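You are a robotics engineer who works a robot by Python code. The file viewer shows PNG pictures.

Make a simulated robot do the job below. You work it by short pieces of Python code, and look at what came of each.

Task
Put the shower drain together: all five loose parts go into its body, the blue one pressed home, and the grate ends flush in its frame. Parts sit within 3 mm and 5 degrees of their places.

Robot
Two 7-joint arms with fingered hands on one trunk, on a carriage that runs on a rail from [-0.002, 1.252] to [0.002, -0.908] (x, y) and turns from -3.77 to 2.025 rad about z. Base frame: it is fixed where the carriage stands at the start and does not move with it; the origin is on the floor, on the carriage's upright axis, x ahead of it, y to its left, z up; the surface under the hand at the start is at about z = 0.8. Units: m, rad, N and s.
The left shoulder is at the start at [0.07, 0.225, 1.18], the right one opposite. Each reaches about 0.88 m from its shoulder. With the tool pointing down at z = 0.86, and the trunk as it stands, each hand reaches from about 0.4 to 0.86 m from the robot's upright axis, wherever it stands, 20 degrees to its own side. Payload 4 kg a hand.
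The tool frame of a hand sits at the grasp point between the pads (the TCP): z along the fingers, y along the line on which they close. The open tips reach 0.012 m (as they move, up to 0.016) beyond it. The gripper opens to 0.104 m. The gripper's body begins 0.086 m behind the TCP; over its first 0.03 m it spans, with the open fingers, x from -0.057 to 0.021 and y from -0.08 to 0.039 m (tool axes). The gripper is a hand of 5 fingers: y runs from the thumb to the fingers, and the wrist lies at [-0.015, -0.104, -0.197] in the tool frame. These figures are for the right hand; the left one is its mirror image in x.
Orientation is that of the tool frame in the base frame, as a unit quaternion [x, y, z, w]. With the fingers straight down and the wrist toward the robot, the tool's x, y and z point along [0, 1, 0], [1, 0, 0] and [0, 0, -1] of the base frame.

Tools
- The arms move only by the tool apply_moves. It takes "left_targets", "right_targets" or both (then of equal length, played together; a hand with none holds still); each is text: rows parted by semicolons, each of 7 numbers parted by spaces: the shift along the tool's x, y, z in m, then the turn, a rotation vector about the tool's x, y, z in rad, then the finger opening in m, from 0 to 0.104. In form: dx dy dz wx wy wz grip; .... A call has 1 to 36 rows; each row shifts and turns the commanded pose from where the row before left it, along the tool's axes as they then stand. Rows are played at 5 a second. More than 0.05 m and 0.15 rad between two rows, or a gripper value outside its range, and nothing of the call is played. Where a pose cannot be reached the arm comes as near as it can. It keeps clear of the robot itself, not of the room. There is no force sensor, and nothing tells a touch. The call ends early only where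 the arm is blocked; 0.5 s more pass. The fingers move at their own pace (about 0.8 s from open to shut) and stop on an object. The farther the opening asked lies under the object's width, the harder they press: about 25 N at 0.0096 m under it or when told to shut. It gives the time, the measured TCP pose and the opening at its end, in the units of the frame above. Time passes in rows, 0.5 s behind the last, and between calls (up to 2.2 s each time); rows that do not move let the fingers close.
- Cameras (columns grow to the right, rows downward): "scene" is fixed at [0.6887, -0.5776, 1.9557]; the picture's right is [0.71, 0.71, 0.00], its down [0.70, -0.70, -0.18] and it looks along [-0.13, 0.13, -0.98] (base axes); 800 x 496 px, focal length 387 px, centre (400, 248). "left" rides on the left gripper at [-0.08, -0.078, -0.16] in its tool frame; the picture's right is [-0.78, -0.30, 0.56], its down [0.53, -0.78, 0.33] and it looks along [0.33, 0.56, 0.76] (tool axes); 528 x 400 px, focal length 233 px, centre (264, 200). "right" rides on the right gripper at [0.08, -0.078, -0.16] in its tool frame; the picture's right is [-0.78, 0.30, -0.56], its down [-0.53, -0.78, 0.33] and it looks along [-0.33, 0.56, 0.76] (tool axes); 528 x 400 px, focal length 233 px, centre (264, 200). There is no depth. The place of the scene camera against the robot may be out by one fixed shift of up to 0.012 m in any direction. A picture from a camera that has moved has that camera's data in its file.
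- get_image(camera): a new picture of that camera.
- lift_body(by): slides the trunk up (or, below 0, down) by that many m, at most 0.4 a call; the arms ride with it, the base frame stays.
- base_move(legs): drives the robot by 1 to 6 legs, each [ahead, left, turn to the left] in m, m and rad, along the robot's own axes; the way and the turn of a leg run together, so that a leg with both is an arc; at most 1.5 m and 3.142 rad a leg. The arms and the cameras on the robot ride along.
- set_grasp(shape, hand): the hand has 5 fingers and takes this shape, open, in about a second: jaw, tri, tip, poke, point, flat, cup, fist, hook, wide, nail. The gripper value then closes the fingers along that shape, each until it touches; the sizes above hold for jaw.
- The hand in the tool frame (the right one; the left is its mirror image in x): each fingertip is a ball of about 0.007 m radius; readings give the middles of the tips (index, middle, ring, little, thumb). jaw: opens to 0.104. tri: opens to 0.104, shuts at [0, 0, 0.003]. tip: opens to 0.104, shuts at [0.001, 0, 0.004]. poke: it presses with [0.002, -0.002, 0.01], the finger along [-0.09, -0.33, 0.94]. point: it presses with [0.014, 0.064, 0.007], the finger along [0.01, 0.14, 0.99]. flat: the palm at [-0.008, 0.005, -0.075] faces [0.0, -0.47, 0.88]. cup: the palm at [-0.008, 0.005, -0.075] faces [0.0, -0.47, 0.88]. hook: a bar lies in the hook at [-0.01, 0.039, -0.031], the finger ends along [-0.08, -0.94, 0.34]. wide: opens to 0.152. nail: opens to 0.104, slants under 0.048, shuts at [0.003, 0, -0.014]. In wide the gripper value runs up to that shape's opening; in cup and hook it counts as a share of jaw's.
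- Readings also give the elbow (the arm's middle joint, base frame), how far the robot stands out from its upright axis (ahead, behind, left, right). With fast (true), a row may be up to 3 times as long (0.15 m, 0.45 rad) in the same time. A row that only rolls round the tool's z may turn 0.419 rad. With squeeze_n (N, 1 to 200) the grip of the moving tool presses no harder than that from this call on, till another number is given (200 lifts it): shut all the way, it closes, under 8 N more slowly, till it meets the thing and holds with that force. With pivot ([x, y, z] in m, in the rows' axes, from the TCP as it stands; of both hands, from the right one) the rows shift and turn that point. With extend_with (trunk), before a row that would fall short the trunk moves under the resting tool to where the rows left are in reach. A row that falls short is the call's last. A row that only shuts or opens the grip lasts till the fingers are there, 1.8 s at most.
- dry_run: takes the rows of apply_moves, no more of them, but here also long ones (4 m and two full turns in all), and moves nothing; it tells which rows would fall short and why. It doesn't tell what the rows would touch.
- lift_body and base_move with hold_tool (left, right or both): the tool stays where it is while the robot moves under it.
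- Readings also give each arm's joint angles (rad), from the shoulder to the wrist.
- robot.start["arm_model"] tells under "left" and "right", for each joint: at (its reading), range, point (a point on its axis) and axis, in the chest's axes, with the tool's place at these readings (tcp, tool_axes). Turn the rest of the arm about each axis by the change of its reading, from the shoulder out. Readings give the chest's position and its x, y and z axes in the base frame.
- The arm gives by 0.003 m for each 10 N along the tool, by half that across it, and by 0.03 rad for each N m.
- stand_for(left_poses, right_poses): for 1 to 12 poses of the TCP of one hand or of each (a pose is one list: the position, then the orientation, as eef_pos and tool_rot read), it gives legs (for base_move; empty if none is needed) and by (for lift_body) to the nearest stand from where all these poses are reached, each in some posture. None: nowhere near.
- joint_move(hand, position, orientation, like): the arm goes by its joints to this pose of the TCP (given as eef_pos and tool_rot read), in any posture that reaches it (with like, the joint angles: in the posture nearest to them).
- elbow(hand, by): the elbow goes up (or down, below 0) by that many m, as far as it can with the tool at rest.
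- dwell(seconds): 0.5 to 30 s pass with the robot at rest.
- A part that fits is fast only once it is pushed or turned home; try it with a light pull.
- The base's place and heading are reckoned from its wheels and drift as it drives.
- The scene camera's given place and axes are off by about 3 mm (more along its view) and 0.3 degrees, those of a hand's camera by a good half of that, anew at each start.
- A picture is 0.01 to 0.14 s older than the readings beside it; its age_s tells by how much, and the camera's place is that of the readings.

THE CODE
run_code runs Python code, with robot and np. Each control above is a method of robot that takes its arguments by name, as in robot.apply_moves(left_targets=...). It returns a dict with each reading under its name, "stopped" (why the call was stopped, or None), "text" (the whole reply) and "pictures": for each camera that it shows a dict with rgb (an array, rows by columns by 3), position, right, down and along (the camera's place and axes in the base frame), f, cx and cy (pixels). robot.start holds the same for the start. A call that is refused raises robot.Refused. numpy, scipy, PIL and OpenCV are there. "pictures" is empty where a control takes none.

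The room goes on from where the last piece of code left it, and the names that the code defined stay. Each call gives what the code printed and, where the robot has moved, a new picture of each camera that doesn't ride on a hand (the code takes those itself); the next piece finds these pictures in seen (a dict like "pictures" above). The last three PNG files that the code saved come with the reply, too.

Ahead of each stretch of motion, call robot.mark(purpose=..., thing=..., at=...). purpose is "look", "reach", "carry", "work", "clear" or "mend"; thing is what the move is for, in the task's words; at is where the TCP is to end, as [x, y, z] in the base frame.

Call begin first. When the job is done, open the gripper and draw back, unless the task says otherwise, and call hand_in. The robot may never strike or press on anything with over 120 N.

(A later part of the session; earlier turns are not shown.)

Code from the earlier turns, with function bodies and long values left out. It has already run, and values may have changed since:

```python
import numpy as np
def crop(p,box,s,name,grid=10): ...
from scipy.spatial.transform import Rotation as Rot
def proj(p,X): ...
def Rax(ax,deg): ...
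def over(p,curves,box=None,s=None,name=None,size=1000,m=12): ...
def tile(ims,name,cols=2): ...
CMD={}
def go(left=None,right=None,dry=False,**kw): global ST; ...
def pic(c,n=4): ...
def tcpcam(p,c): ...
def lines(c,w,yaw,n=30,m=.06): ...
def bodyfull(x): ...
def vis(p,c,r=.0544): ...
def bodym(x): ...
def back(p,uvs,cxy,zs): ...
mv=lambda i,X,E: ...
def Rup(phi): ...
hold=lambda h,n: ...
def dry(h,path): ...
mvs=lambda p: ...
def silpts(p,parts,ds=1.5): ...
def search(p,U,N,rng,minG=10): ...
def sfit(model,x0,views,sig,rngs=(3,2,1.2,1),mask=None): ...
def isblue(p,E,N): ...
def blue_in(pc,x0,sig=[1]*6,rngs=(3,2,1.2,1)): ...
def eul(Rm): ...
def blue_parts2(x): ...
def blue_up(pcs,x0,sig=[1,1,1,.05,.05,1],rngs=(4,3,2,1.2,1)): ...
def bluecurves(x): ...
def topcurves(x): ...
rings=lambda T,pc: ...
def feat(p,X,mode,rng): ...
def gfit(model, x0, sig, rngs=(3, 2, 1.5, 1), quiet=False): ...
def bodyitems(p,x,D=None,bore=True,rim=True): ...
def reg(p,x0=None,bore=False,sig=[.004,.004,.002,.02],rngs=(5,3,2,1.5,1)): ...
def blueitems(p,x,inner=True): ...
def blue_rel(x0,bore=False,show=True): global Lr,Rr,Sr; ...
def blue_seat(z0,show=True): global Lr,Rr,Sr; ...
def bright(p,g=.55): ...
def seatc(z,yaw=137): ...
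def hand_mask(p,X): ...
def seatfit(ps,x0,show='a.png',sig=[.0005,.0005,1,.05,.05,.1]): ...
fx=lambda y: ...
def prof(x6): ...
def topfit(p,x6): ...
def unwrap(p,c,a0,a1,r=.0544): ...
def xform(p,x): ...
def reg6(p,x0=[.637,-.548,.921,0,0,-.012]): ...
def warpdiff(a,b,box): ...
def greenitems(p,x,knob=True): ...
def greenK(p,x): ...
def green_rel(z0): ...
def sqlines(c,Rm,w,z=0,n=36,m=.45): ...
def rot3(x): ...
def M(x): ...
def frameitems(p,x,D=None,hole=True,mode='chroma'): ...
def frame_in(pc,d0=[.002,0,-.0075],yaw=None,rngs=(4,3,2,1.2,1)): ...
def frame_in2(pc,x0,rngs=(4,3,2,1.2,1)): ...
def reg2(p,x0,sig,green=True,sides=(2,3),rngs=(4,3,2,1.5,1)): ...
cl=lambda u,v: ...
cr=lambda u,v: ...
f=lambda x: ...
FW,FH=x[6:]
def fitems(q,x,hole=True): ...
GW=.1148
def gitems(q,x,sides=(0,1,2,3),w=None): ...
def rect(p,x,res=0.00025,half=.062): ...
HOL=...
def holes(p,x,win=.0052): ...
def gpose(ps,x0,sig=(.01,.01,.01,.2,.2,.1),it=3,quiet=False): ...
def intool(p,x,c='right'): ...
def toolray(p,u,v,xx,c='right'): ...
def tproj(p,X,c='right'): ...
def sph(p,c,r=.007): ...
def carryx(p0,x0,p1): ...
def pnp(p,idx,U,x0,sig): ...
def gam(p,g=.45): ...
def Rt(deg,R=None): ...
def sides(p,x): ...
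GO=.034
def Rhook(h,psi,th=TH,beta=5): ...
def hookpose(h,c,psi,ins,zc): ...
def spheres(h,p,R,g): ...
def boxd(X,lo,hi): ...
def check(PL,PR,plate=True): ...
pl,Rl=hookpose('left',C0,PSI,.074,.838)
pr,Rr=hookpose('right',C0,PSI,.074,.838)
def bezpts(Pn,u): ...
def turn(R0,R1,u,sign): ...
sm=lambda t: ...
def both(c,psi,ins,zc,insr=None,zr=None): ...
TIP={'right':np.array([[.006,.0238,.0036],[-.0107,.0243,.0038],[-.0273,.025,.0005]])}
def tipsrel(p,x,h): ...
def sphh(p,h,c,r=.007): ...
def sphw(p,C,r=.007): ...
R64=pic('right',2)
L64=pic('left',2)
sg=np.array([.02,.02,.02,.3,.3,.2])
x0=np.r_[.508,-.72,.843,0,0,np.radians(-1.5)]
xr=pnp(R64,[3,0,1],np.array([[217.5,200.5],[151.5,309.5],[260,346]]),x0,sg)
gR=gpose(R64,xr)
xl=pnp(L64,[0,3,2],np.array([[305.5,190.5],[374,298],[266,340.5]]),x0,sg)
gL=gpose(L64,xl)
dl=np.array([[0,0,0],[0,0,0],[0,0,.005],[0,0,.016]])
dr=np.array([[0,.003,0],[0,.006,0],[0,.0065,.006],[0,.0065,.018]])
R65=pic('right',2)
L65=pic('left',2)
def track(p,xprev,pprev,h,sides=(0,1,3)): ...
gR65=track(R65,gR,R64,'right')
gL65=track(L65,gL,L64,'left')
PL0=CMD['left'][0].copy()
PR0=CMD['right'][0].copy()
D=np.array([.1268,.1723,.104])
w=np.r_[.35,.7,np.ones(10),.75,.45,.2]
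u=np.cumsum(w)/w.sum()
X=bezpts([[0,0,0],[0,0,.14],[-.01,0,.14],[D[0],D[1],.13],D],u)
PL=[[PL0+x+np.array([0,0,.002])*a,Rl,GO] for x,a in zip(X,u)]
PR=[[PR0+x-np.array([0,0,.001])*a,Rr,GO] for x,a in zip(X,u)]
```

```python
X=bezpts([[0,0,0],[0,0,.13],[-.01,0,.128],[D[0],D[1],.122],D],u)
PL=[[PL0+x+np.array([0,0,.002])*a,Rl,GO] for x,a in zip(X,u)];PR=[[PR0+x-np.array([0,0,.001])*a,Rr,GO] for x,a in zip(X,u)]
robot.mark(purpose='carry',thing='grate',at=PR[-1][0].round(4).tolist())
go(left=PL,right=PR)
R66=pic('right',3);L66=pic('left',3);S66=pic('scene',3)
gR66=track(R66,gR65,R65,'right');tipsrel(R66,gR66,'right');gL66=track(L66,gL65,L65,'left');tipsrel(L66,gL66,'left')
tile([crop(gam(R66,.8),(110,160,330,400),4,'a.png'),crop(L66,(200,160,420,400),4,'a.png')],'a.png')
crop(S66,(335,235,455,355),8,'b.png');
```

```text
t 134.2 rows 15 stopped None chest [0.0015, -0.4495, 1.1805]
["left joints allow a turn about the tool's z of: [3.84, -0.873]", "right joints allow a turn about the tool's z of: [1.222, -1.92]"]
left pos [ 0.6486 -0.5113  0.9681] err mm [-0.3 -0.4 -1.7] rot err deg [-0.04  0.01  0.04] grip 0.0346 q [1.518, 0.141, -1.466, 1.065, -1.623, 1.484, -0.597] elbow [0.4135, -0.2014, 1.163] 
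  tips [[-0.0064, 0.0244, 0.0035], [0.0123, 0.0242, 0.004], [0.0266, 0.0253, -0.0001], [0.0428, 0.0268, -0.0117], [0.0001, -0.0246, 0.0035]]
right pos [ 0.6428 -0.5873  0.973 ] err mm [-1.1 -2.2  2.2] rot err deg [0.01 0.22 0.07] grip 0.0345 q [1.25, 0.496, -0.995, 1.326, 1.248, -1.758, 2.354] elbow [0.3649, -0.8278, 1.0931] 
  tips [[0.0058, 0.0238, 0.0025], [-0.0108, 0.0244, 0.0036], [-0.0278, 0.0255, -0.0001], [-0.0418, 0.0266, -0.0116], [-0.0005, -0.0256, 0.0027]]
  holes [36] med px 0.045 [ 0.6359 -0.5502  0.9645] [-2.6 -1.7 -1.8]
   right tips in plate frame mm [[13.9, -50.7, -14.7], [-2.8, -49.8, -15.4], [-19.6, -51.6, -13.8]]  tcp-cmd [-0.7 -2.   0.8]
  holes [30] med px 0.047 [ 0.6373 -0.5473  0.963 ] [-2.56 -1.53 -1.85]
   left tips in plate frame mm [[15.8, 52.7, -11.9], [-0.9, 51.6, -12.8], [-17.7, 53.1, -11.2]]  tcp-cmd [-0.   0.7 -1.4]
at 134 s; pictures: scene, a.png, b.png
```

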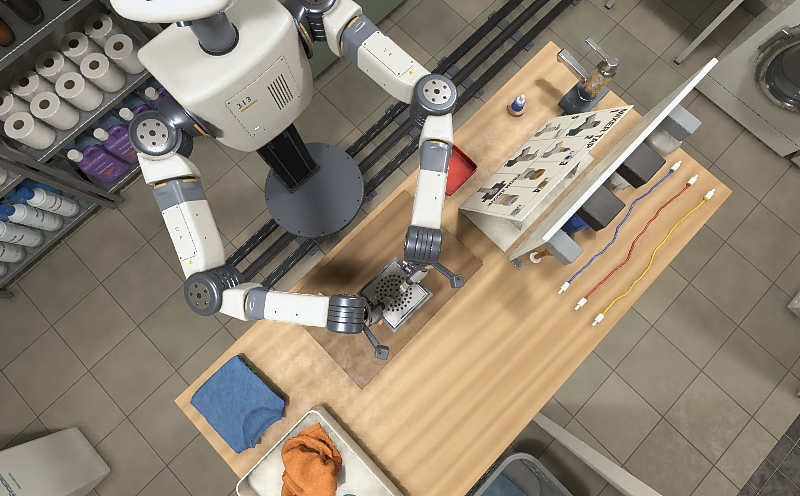

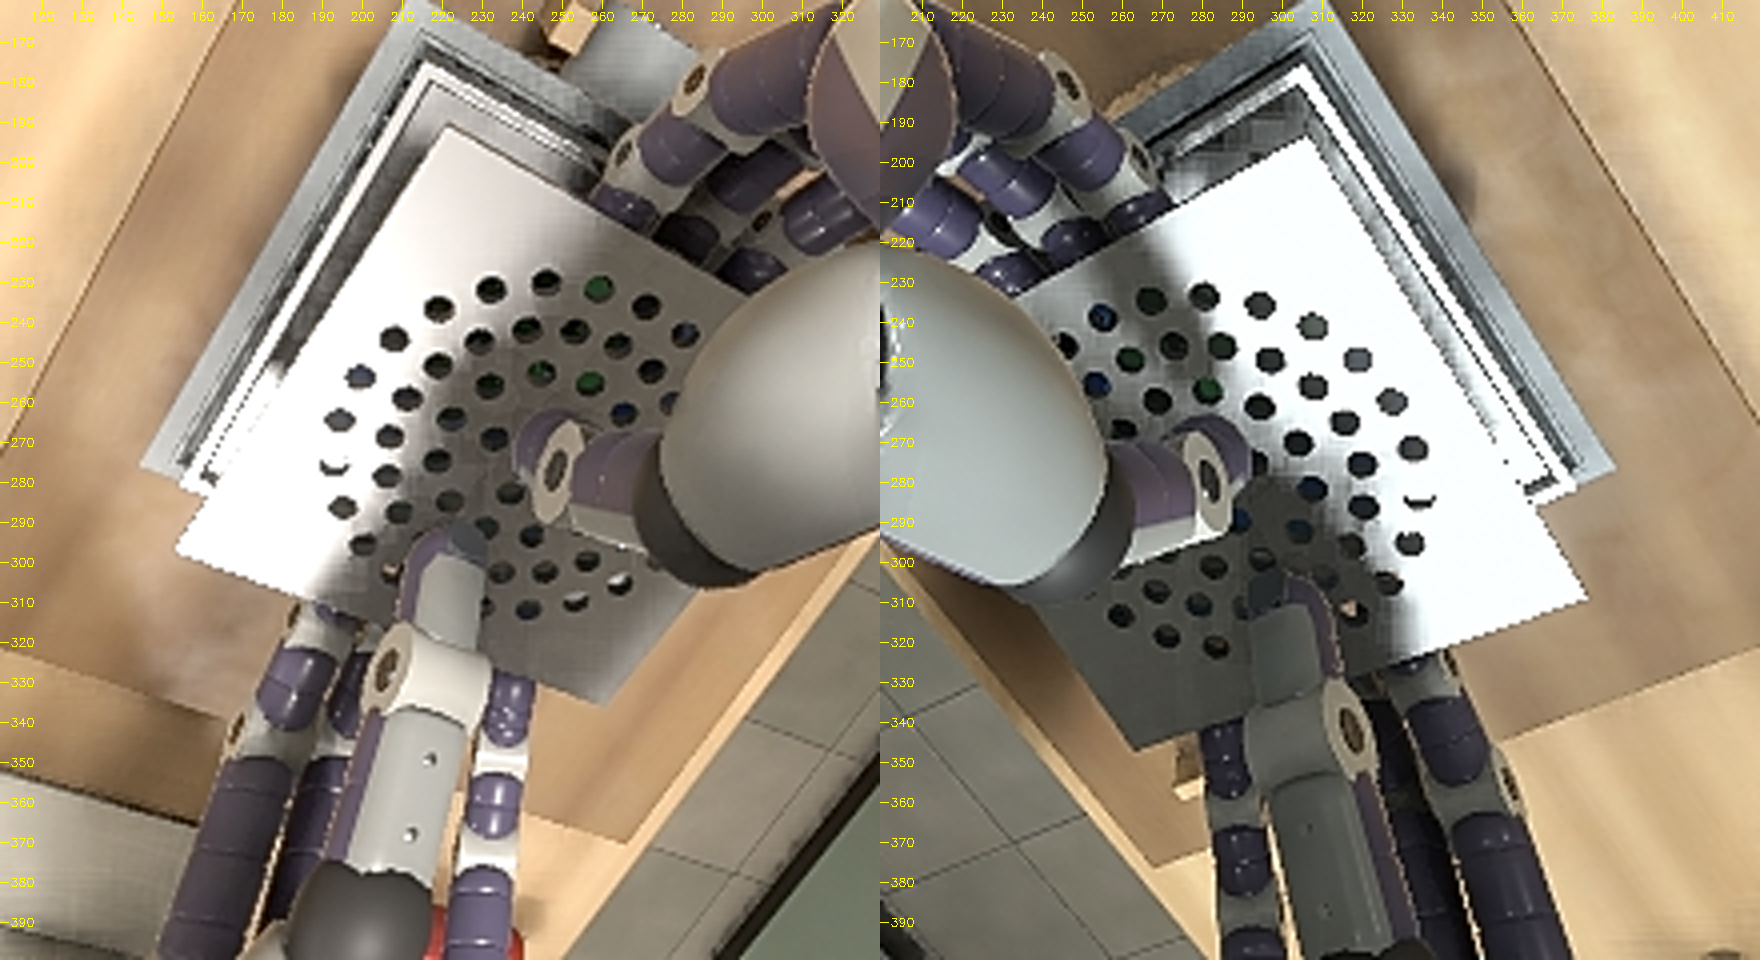

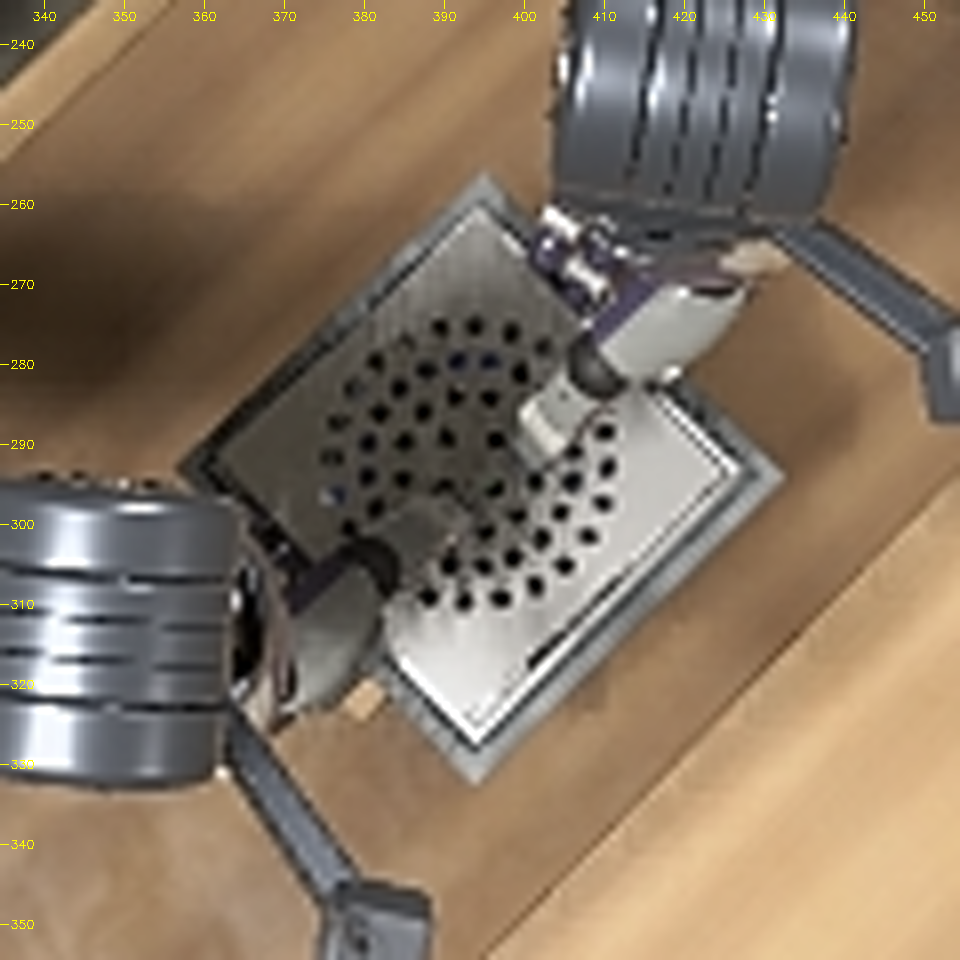

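```python
FO=np.array([-.0002,-.0006,.0137]);FY=np.radians(.3)
def seg(c,Rm,w,side,a,b,n=30):
    nn=np.array([[1,0,0],[0,1,0],[-1,0,0],[0,-1,0]][side],float);e=np.array([0,1.,0]) if side%2==0 else np.array([1.,0,0])
    return (nn*w/2+np.outer(np.linspace(a,b,n),e))@Rm.T+c
def fmodel(p,x,h):
    # x: frame top centre, yaw
    Rm=Rax([0,0,1],np.degrees(x[3]));Rb=Rax([0,0,1],np.degrees(x[3]-FY));c=x[:3];b=c-FO;own=3 if h=='right' else 1;s=-1 if h=='right' else 1
    return [(p,seg(c,Rm,FW,0,-.058,.058,40),'edge'),(p,seg(c,Rm,FW,own,.032,.058,16),'edge'),(p,seg(b,Rb,.144,0,-.068,.068,40),'chroma'),(p,seg(b,Rb,.144,own,.036,.068,16),'chroma'),(p,seg(b,Rb,.144,4-own,.062,.070,8),'chroma'),(p,seg(c,Rm,FW,4-own,.054,.060,8),'edge')]
def fframe(p,h,x0=None):
    x0=np.r_[.6368,-.5484,.9343,np.radians(-.45)] if x0 is None else x0
    x=gfit(lambda x:[fmodel(p,x,h)[i] for i in(2,3,4)],x0,[.005,.005,.003,.02],rngs=(4,3,2),quiet=True)
    x=gfit(lambda x:fmodel(p,x,h),x,[.005,.005,.005,.02],rngs=(1.5,1,1));return x
def rel(g,f):
    Rm=Rax([0,0,1],np.degrees(f[3]));d=(g[:3]-f[:3])@Rm;print('  plate rel frame mm',(d*1000).round(1),'tilt',np.degrees(g[3:5]).round(2),'yaw',np.degrees(g[5]-f[3]).round(2));return d
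ims=[]
fR66=fframe(R66,'right');fL66=fframe(L66,'left');print(fR66,fL66)
def tipsf(p,h,f):
    tp,tR=tcpcam(p,h);X=(TIP[h]@tR.T+tp-f[:3])@Rax([0,0,1],np.degrees(f[3]));print('  ',h,'tips rel frame',(X*1000).round(1).tolist());return X
for p,h,g_,f,b in((R66,'right',gR66,fR66,(135,145,285,310)),(L66,'left',gL66,fL66,(245,145,395,310))):
    rel(g_,f);tipsf(p,h,f);ims.append(over(p,[it[1] for it in fmodel(p,f,h)],box=b,size=990))
tile(ims,'a.png')
```

```text
n 127 med px 0.121
  n 132 med px 0.133
[ 0.6378 -0.5503  0.9363 -0.0045] [ 0.6391 -0.5458  0.934  -0.0069]
  plate rel frame mm [-1.8  0.1 28.2] tilt [-2.6 -1.7] yaw -1.54
   right tips rel frame [[11.0, -51.6, 16.2], [-5.6, -50.2, 15.0], [-22.4, -51.5, 16.1]]
  plate rel frame mm [-1.7 -1.5 29. ] tilt [-2.56 -1.53] yaw -1.45
   left tips rel frame [[15.7, 50.2, 15.3], [-0.9, 49.5, 14.0], [-17.7, 51.4, 15.1]]
at 134 s; pictures: a.png
```

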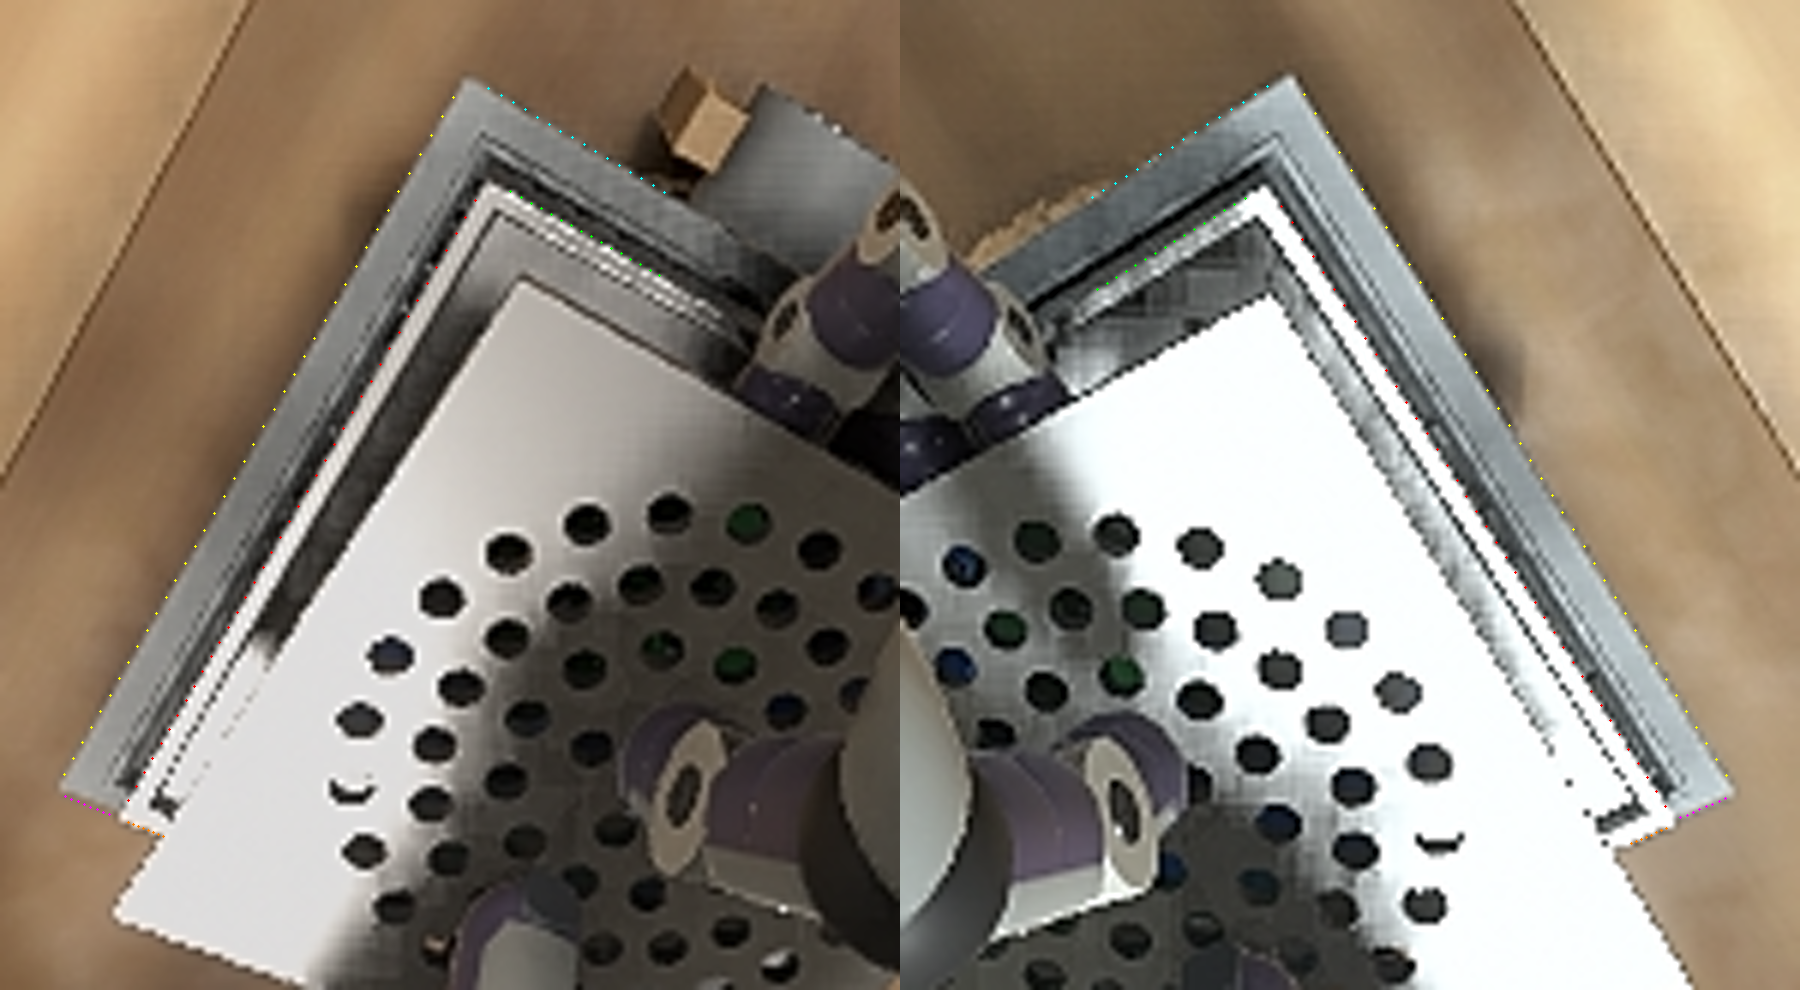

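```python
cP=np.array([.6366,-.5487,.96]);Rz=Rax([0,0,1],1.3)
def mv(h,d,Rz=np.eye(3),f=1):
    p,R,g=CMD[h];Rf=Rot.from_rotvec(Rot.from_matrix(Rz).as_rotvec()*f).as_matrix();return [Rf@(p-cP)+cP+np.array(d)*f,Rf@R,g]
dL=[.0017,.0013,-.0062];dR=[.0017,.0009,-.0075]
go(left=[mv('left',dL,Rz,f) for f in(.6,1)],right=[mv('right',dR,Rz,f) for f in(.6,1)])
def look(n,prevR,prevL):
    R=pic('right',3);L=pic('left',3);out=[]
    for p,h,(pp,gp,fp) in((R,'right',prevR),(L,'left',prevL)):
        g_=track(p,gp,pp,h);f=fframe(p,h,fp);rel(g_,f);tipsf(p,h,f);tipsrel(p,g_,h);out.append((p,g_,f))
    tile([over(p,sqlines(g_[:3],rot3(g_),GW,m=.5)+[it[1] for it in fmodel(p,f,h)],box=b,size=900) for (p,g_,f),h,b in zip(out,('right','left'),((125,150,330,375),(200,150,405,375)))],'a.png')
    return out
r67,l67=look(67,(R66,gR66,fR66),(L66,gL66,fL66))
```

```text
t 135.2 rows 2 stopped None chest [0.0015, -0.4495, 1.1805]
["left joints allow a turn about the tool's z of: [3.84, -0.873]", "right joints allow a turn about the tool's z of: [1.222, -1.745]"]
left pos [ 0.6495 -0.5094  0.9634] err mm [-0.3 -0.  -0.2] rot err deg [-0.21 -0.09  0.02] grip 0.0353 q [1.51, 0.143, -1.471, 1.066, -1.63, 1.475, -0.572] elbow [0.414, -0.199, 1.1607] 
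  tips [[-0.0064, 0.0244, 0.0035], [0.0123, 0.0242, 0.004], [0.0277, 0.0233, 0.0], [0.0434, 0.0271, -0.0124], [0.0001, -0.0246, 0.0035]]
right pos [ 0.6464 -0.5866  0.9646] err mm [-0.  -2.6  1.3] rot err deg [-0.03  0.05  0.06] grip 0.0322 q [1.241, 0.489, -1.0, 1.306, 1.243, -1.742, 2.316] elbow [0.361, -0.8242, 1.0892] 
  tips [[0.0056, 0.0239, 0.0049], [-0.0108, 0.0244, 0.0036], [-0.0273, 0.0252, -0.0002], [-0.0423, 0.0259, -0.0127], [-0.0005, -0.0256, 0.0027]]
  holes [34] med px 0.033 [ 0.6373 -0.5491  0.9588] [-0.65 -1.13 -0.12]
  n 129 med px 0.122
  plate rel frame mm [-0.2  0.1 22.3] tilt [-0.65 -1.13] yaw 0.1
   right tips rel frame [[13.6, -51.0, 8.0], [-3.0, -50.0, 6.8], [-19.8, -51.7, 7.9]]
   right tips in plate frame mm [[13.5, -50.9, -15.2], [-3.2, -49.9, -16.1], [-20.0, -51.6, -14.7]]  tcp-cmd [-1.3 -1.6  0.4]
  holes [31] med px 0.042 [ 0.6376 -0.5469  0.9585] [-0.64 -0.99 -0.32]
  n 131 med px 0.128
  plate rel frame mm [ 0.  -1.4 23.2] tilt [-0.64 -0.99] yaw 0.16
   left tips rel frame [[15.9, 50.5, 10.3], [-0.7, 49.4, 9.0], [-17.6, 51.0, 10.1]]
   left tips in plate frame mm [[15.8, 52.0, -12.7], [-0.8, 51.0, -13.6], [-17.6, 52.6, -12.3]]  tcp-cmd [-1.7 -0.4  1.1]
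at 135 s; pictures: scene, a.png
```

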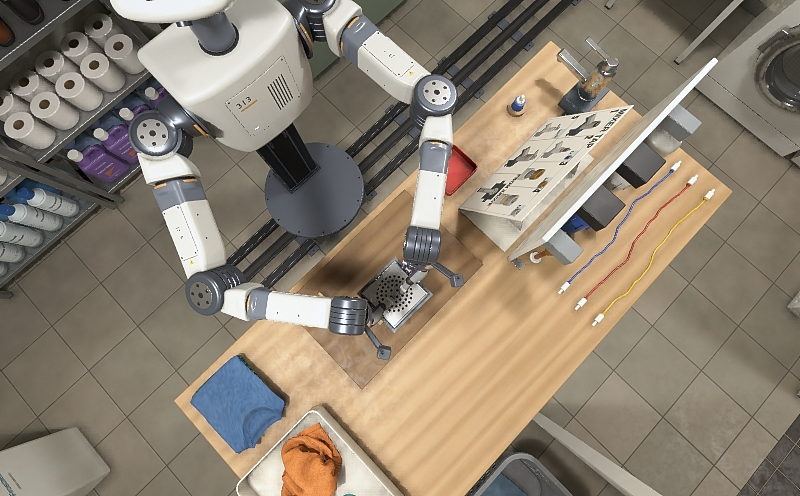

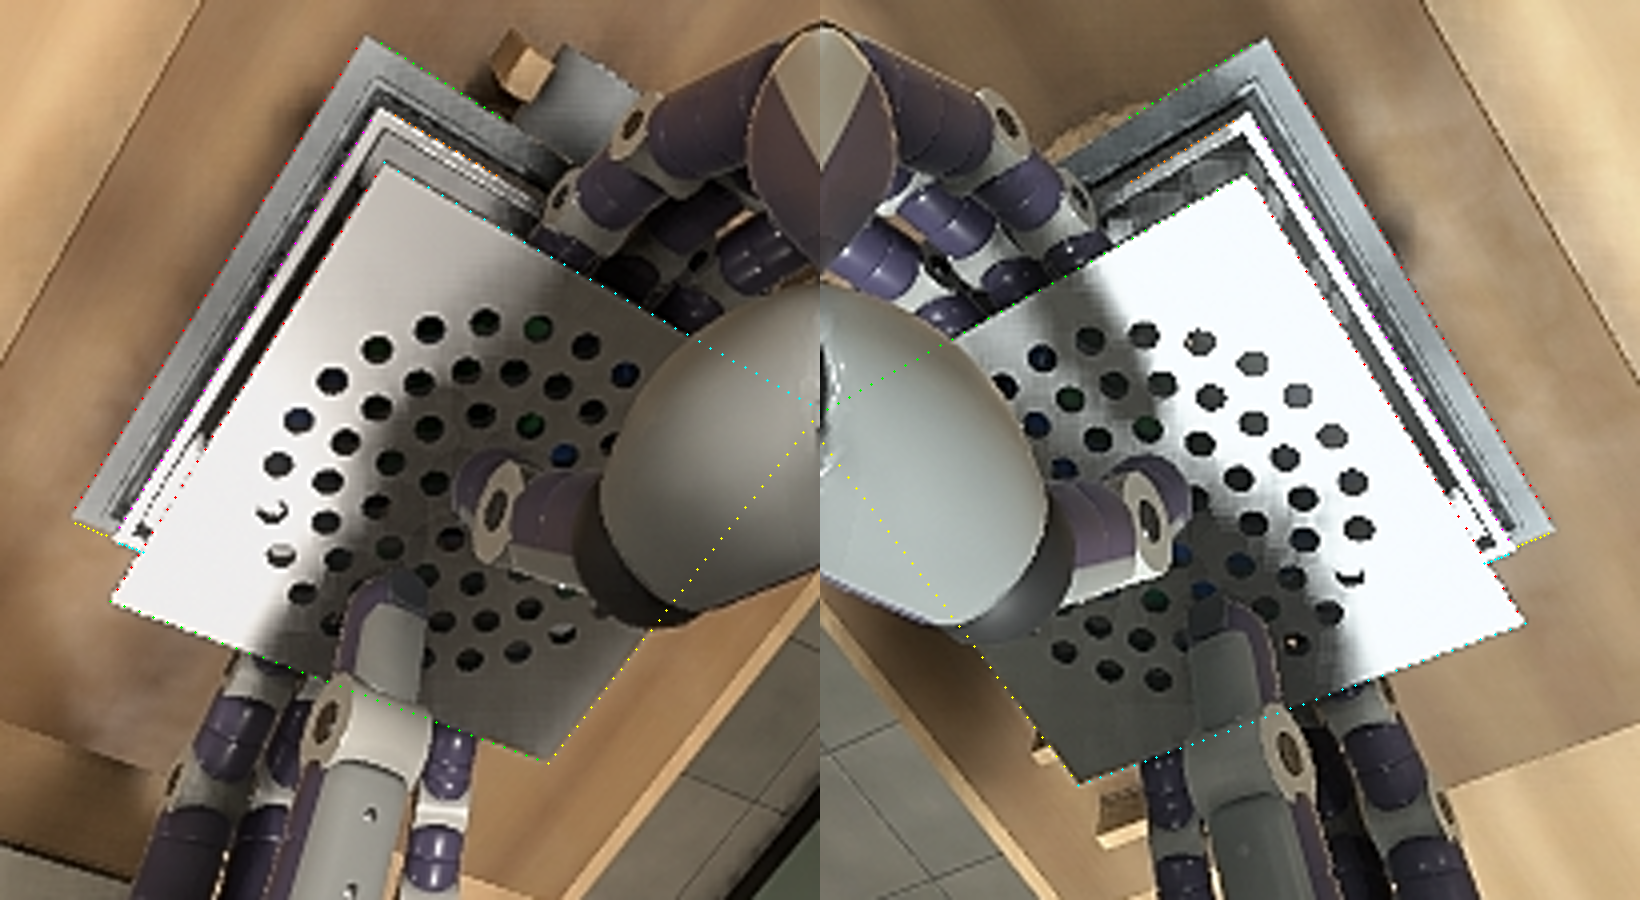

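```python
PL0,RL0,_=CMD['left'];PL0=PL0.copy()
robot.mark(purpose='carry',thing='grate',at=(PL0+[0,.018,-.001]).round(4).tolist())
go(left=[[PL0+d,RL0,GO] for d in np.array([[0,.003,-.001],[0,.006,-.0012],[0,.009,-.0012]])])
r68,l68=look(68,r67,l67)
```

```text
t 136.5 rows 3 stopped None chest [0.0016, -0.4495, 1.1805]
["left joints allow a turn about the tool's z of: [3.84, -0.873]"]
left pos [ 0.6484 -0.5019  0.9627] err mm [-1.4 -1.5  0.3] rot err deg [-0.07 -0.04  0.12] grip 0.0343 q [1.508, 0.171, -1.47, 1.096, -1.63, 1.475, -0.571] elbow [0.4124, -0.1912, 1.1586] 
  tips [[-0.0064, 0.0244, 0.0035], [0.0123, 0.0242, 0.004], [0.0284, 0.0249, 0.0005], [0.0415, 0.0277, -0.0118], [0.0001, -0.0246, 0.0035]]
  holes [39] med px 0.031 [ 0.6366 -0.5438  0.9572] [-1.04  0.3  -0.17]
  n 131 med px 0.123
  plate rel frame mm [-0.9  5.3 21.2] tilt [-1.04  0.3 ] yaw 0.07
   right tips rel frame [[13.7, -50.4, 8.5], [-2.9, -49.5, 7.2], [-19.7, -51.1, 8.3]]
   right tips in plate frame mm [[14.6, -55.6, -13.6], [-2.0, -54.6, -14.9], [-18.9, -56.2, -14.0]]  tcp-cmd [-1.2 -1.   0.4]
  holes [35] med px 0.068 [ 0.6372 -0.5427  0.9574] [-1.21  0.5  -0.34]
  n 131 med px 0.128
  plate rel frame mm [-0.7  3.9 21.7] tilt [-1.21  0.5 ] yaw 0.2
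   left tips rel frame [[15.1, 59.9, 9.7], [-1.5, 58.8, 8.4], [-18.3, 60.3, 9.5]]
   left tips in plate frame mm [[16.1, 56.2, -10.7], [-0.5, 55.1, -12.1], [-17.3, 56.7, -11.1]]  tcp-cmd [-2.1 -1.1  2.2]
at 137 s; pictures: scene, a.png
```

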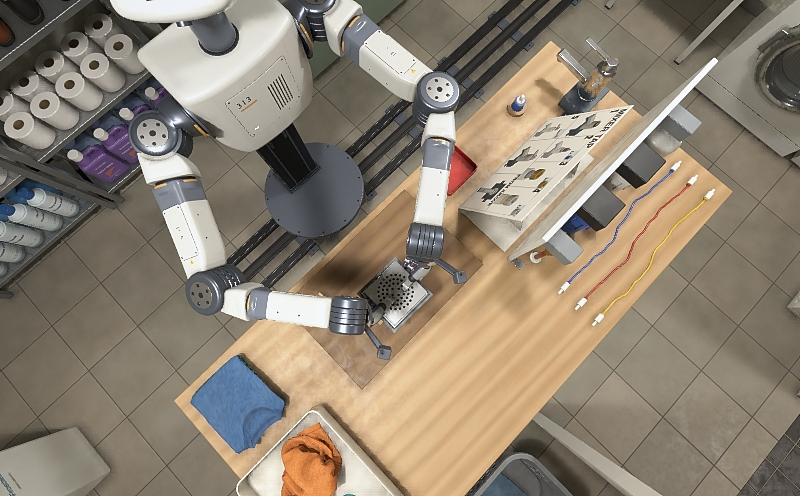

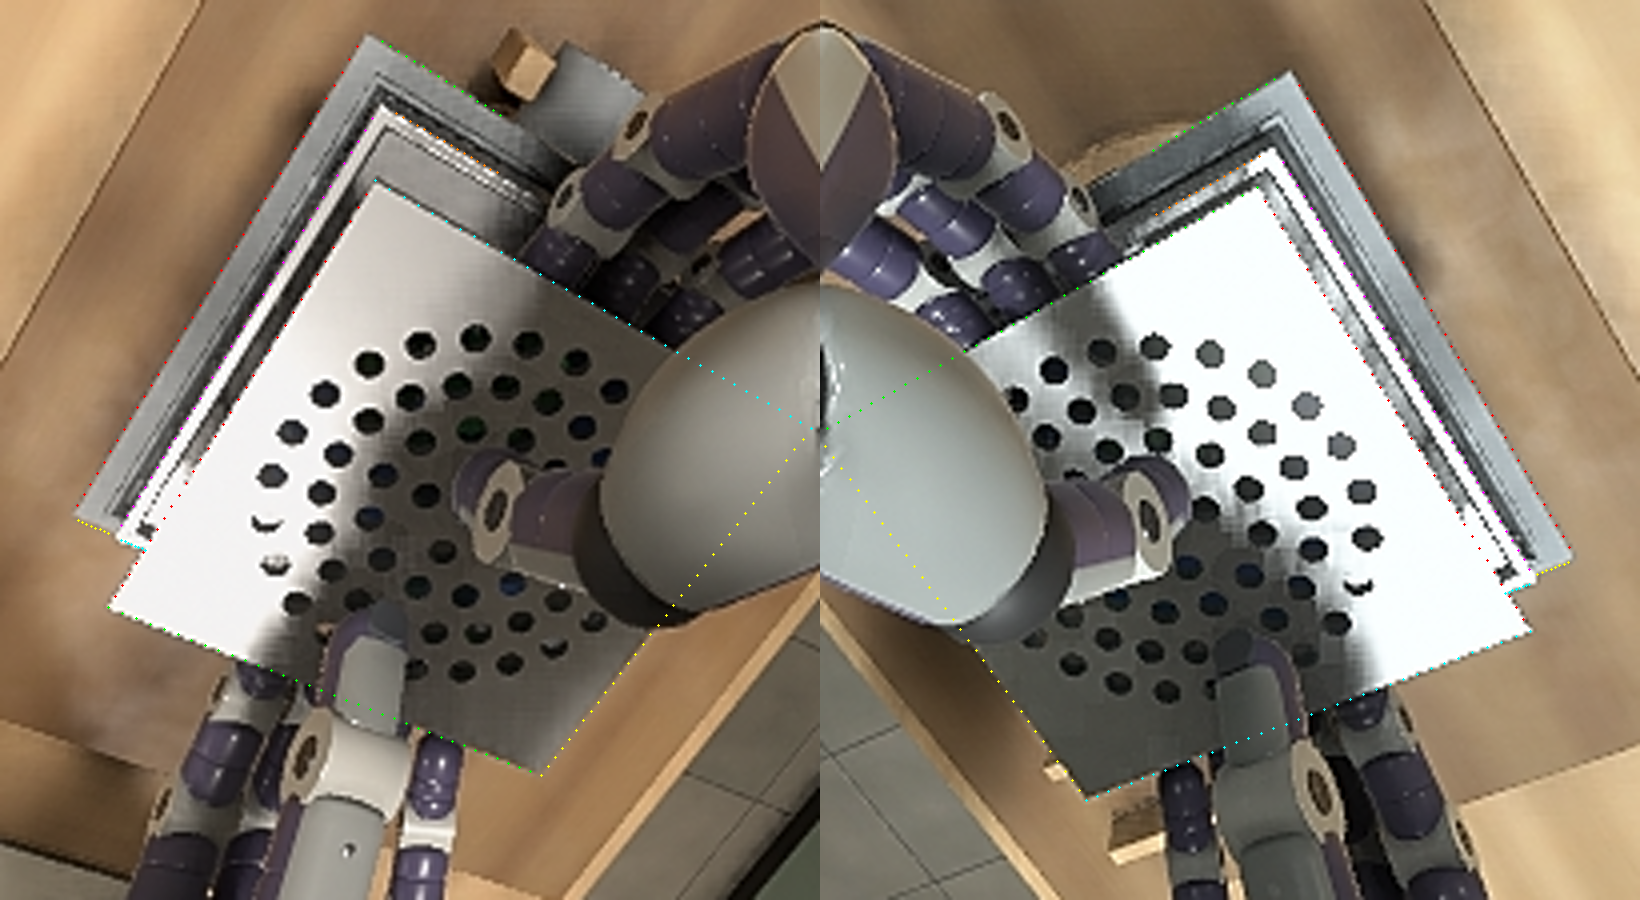

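```python
PL0,RL0,_=CMD['left'];PL0=PL0.copy();PR0,RR0,_=CMD['right'];PR0=PR0.copy()
go(left=[[PL0+np.array([.0008,0,0])*f,RL0,GO] for f in(.5,1,1)],right=[[PR0+d,RR0,GO] for d in np.array([[.0003,-.003,.0006],[.0006,-.006,.001],[.0006,-.009,.001]])])
r69,l69=look(69,r68,l68)
```

```text
t 137.7 rows 3 stopped None chest [0.0015, -0.4495, 1.1805]
["left joints allow a turn about the tool's z of: [3.84, -0.873]", "right joints allow a turn about the tool's z of: [1.222, -1.745]"]
left pos [ 0.65   -0.5014  0.9618] err mm [-0.6 -1.  -0.6] rot err deg [-0.07 -0.04  0.12] grip 0.0346 q [1.508, 0.169, -1.47, 1.093, -1.63, 1.475, -0.572] elbow [0.4124, -0.1912, 1.1586] 
  tips [[-0.0064, 0.0244, 0.0035], [0.0123, 0.0242, 0.004], [0.0279, 0.0235, 0.0006], [0.0415, 0.0277, -0.0118], [0.0001, -0.0246, 0.0035]]
right pos [ 0.6462 -0.5947  0.9633] err mm [-0.8 -1.7 -1. ] rot err deg [0.08 0.15 0.11] grip 0.0329 q [1.239, 0.503, -0.995, 1.304, 1.243, -1.742, 2.302] elbow [0.3607, -0.8295, 1.0894] 
  tips [[0.0059, 0.0235, 0.004], [-0.0108, 0.0244, 0.0036], [-0.0282, 0.0254, 0.0002], [-0.0431, 0.0271, -0.011], [-0.0005, -0.0256, 0.0027]]
  holes [24] med px 0.195 [ 0.6384 -0.5529  0.9516] [-4.04  7.59  0.09]
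  n 132 med px 0.128
  plate rel frame mm [ 0.1 -2.4 15.6] tilt [-4.04  7.59] yaw 0.37
   right tips rel frame [[14.7, -59.4, 8.0], [-2.0, -58.4, 6.7], [-18.8, -60.0, 7.8]]
   right tips in plate frame mm [[15.3, -56.4, -9.6], [-1.0, -55.2, -13.0], [-17.8, -56.7, -14.2]]  tcp-cmd [-0.1 -2.1 -1.1]
  holes [41] med px 0.043 [ 0.6392 -0.5508  0.945 ] [-11.92  -0.05   0.11]
  n 129 med px 0.123
  plate rel frame mm [ 0.4 -5.1  9.8] tilt [-11.92  -0.05] yaw 0.54
   left tips rel frame [[15.6, 59.6, 8.7], [-1.0, 58.5, 7.4], [-17.8, 60.0, 8.4]]
   left tips in plate frame mm [[15.8, 63.4, 12.2], [-0.8, 62.7, 10.7], [-17.6, 64.1, 12.1]]  tcp-cmd [-1.6 -0.5  0.6]
at 138 s; pictures: scene, a.png
```

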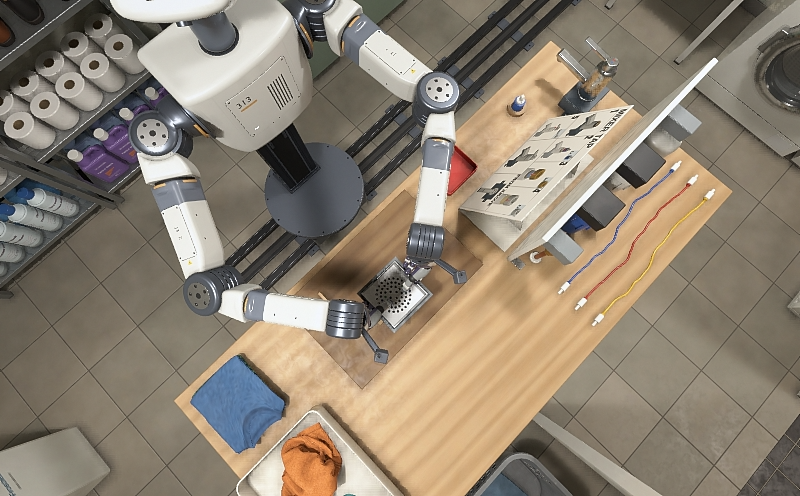

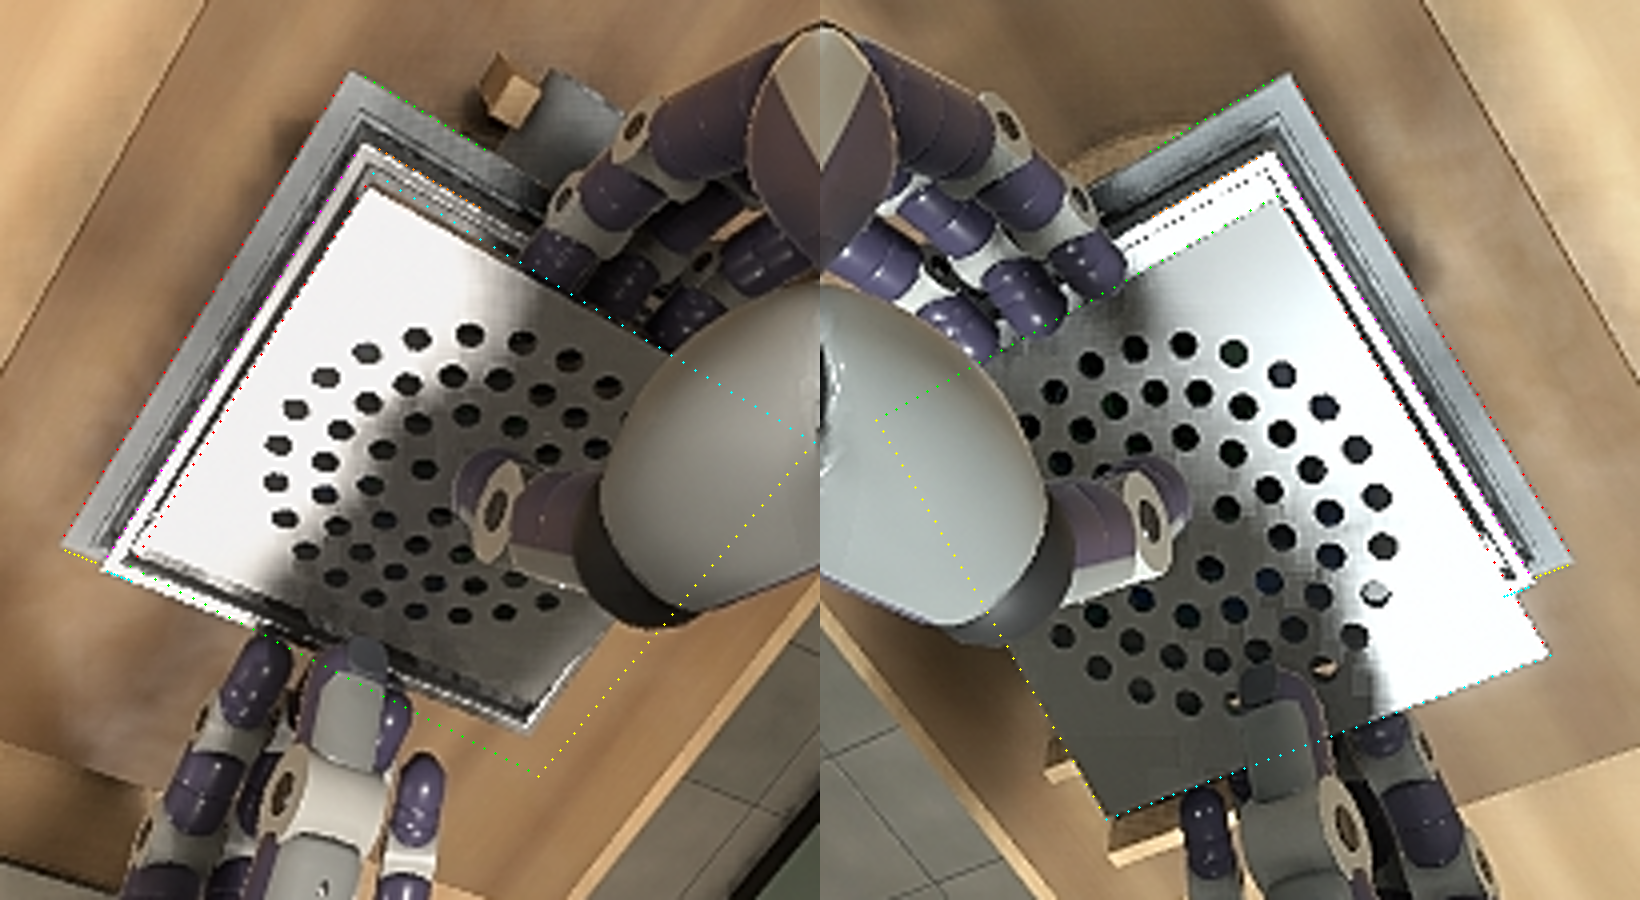

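```python
def xfer(g,fa,fb):
    # pose g seen with frame fa -> same relative pose with frame fb
    d=(g[:3]-fa[:3])@Rax([0,0,1],np.degrees(fa[3]));return np.r_[fb[:3]+Rax([0,0,1],np.degrees(fb[3]))@d,g[3:5],g[5]-fa[3]+fb[3]]
def corners(g,f):
    C=np.array([[1,1,0],[-1,1,0],[-1,-1,0],[1,-1,0]])*GW/2;X=(C@rot3(g).T+g[:3]-f[:3])@Rax([0,0,1],np.degrees(f[3]));print('  top corners',(X*1000).round(1).tolist())
x=xfer(l69[1],l69[2],r69[2]);x[1]+=.001
g_=gpose(r69[0],x);r69=(r69[0],g_,r69[2]);rel(g_,r69[2]);corners(g_,r69[2]);tipsrel(r69[0],g_,'right');corners(l69[1],l69[2])
tile([over(r69[0],sqlines(g_[:3],rot3(g_),GW,m=.5),box=(140,255,280,335),size=1100),over(l69[0],sqlines(l69[1][:3],rot3(l69[1]),GW,m=.5),box=(255,175,395,255),size=1100)],'a.png',1)
```

```text
holes [45] med px 0.043 [ 0.6386 -0.5537  0.946 ] [-11.85  -0.18   0.07]
  plate rel frame mm [ 0.3 -3.3  9.9] tilt [-11.85  -0.18] yaw 0.35
  top corners [[57.3, 53.2, -1.7], [-57.4, 52.5, -2.0], [-56.8, -59.9, 21.6], [58.0, -59.1, 21.9]]
   right tips in plate frame mm [[14.0, -54.5, -13.5], [-2.6, -53.2, -14.4], [-19.4, -54.9, -13.6]]  tcp-cmd [-0.1 -2.1 -1.1]
  top corners [[57.3, 51.6, -2.0], [-57.5, 50.5, -2.0], [-56.4, -61.8, 21.7], [58.4, -60.7, 21.7]]
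at 138 s; pictures: a.png
```

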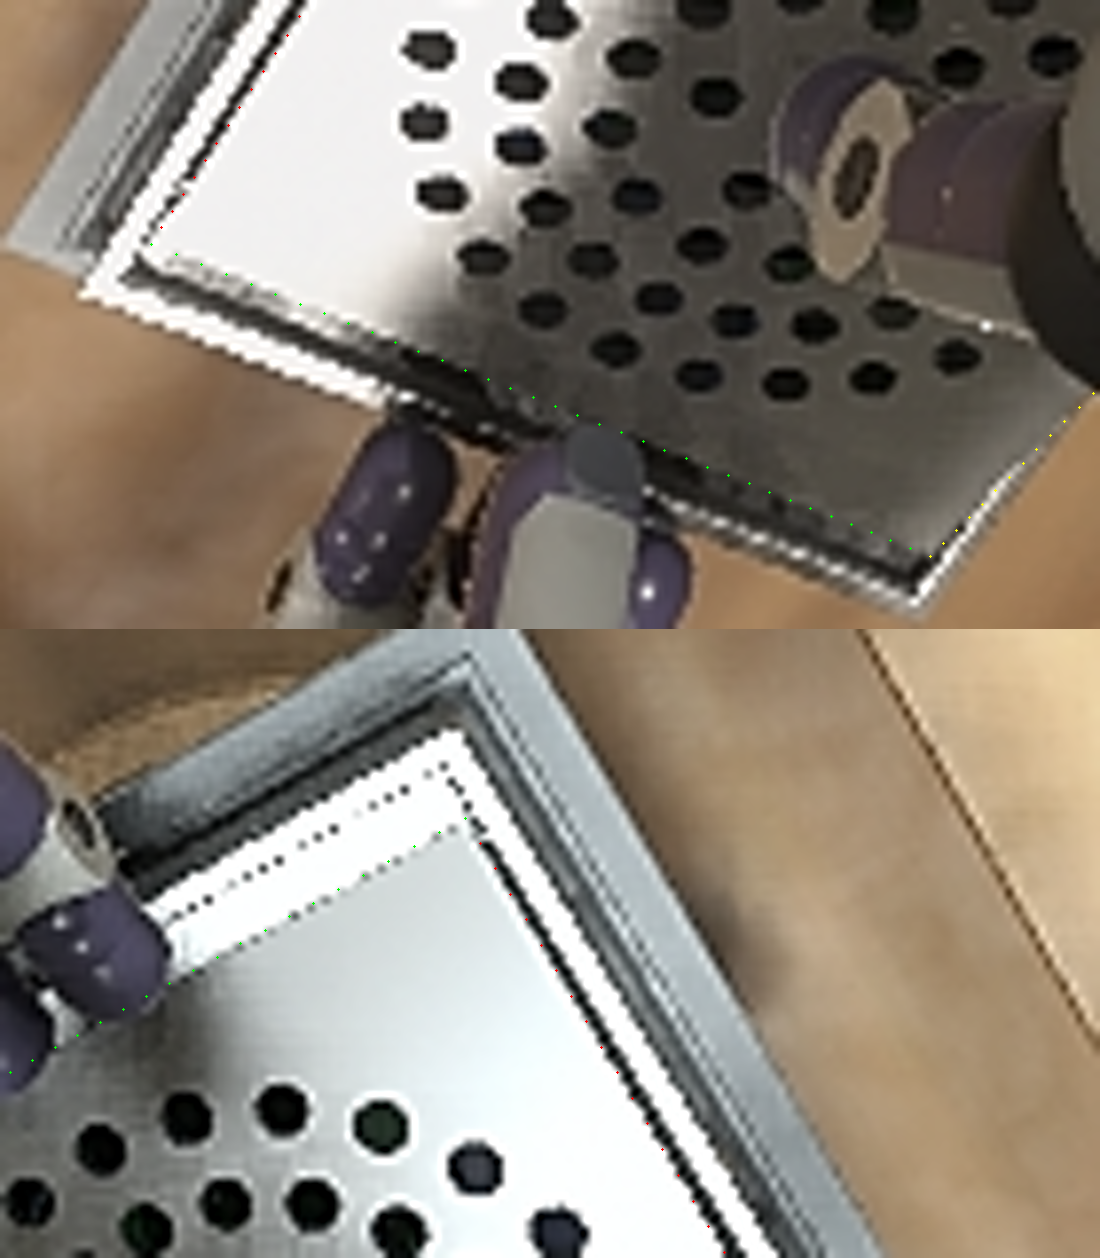

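```python
PL0=CMD['left'][0].copy();PR0=CMD['right'][0].copy()
robot.mark(purpose='work',thing='grate',at=(PR0+[0,.0068,0]).round(4).tolist())
go(left=[[PL0+d,RL0,GO] for d in np.array([[0,-.001,.003],[0,-.005,.0038],[0,-.008,.003]])],right=[[PR0+d,RR0,GO] for d in np.array([[0,.002,0],[-.0002,.0048,0],[-.0003,.0068,0]])])
def look2(prevR,prevL,d=(0,0,0),tilt=None):
    R=pic('right',3);L=pic('left',3);out=[]
    for p,h,(pp,gp,fp) in((R,'right',prevR),(L,'left',prevL)):
        f=fframe(p,h,fp);x=xfer(gp,fp,f);x[:3]+=d
        if tilt is not None:x[3]=tilt
        g_=gpose(p,x);rel(g_,f);corners(g_,f);tipsf(p,h,f);out.append((p,g_,f))
    tile([over(p,sqlines(g_[:3],rot3(g_),GW,m=.5),box=b,size=900) for (p,g_,f),h,b in zip(out,('right','left'),((125,150,330,375),(200,150,405,375)))],'a.png')
    return out
r70,l70=look2(r69,l69,(0,.0058,0))
```

```text
t 138.8 rows 3 stopped None chest [0.0013, -0.4496, 1.1805]
["left joints allow a turn about the tool's z of: [3.84, -0.873]", "right joints allow a turn about the tool's z of: [1.222, -1.745]"]
left pos [ 0.6493 -0.5096  0.9654] err mm [-1.3 -1.2  0. ] rot err deg [-0.07 -0.04  0.12] grip 0.0346 q [1.515, 0.143, -1.468, 1.063, -1.627, 1.48, -0.576] elbow [0.4138, -0.1991, 1.1634] 
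  tips [[-0.0064, 0.0244, 0.0035], [0.0123, 0.0242, 0.004], [0.0279, 0.0235, 0.0006], [0.0415, 0.0277, -0.0118], [0.0001, -0.0246, 0.0035]]
right pos [ 0.6465 -0.5872  0.9636] err mm [-0.2 -1.  -0.7] rot err deg [-0.03  0.16  0.1 ] grip 0.0324 q [1.239, 0.485, -0.998, 1.299, 1.237, -1.742, 2.313] elbow [0.3597, -0.825, 1.0896] 
  tips [[0.0054, 0.0243, 0.0054], [-0.0108, 0.0244, 0.0036], [-0.0273, 0.0254, 0.0005], [-0.0431, 0.0271, -0.011], [-0.0005, -0.0256, 0.0027]]
  n 132 med px 0.124
  holes [42] med px 0.036 [ 0.6392 -0.5468  0.9455] [-11.56  -0.16  -0.02]
  plate rel frame mm [0.3 2.9 9.3] tilt [-11.56  -0.16] yaw 0.28
  top corners [[57.4, 59.4, -2.0], [-57.4, 58.8, -2.3], [-56.9, -53.6, 20.7], [57.9, -53.0, 21.0]]
   right tips rel frame [[14.8, -51.7, 7.1], [-1.8, -50.8, 5.8], [-18.6, -52.4, 6.9]]
  n 130 med px 0.121
  holes [35] med px 0.029 [ 0.6388 -0.5447  0.9453] [-11.47   0.12   0.01]
  plate rel frame mm [ 0.5  1.2 10.1] tilt [-11.47   0.12] yaw 0.42
  top corners [[57.5, 57.9, -1.4], [-57.3, 57.1, -1.2], [-56.5, -55.4, 21.6], [58.3, -54.6, 21.4]]
   left tips rel frame [[17.0, 51.5, 13.5], [0.3, 50.4, 12.2], [-16.5, 51.9, 13.3]]
at 139 s; pictures: scene, a.png
```

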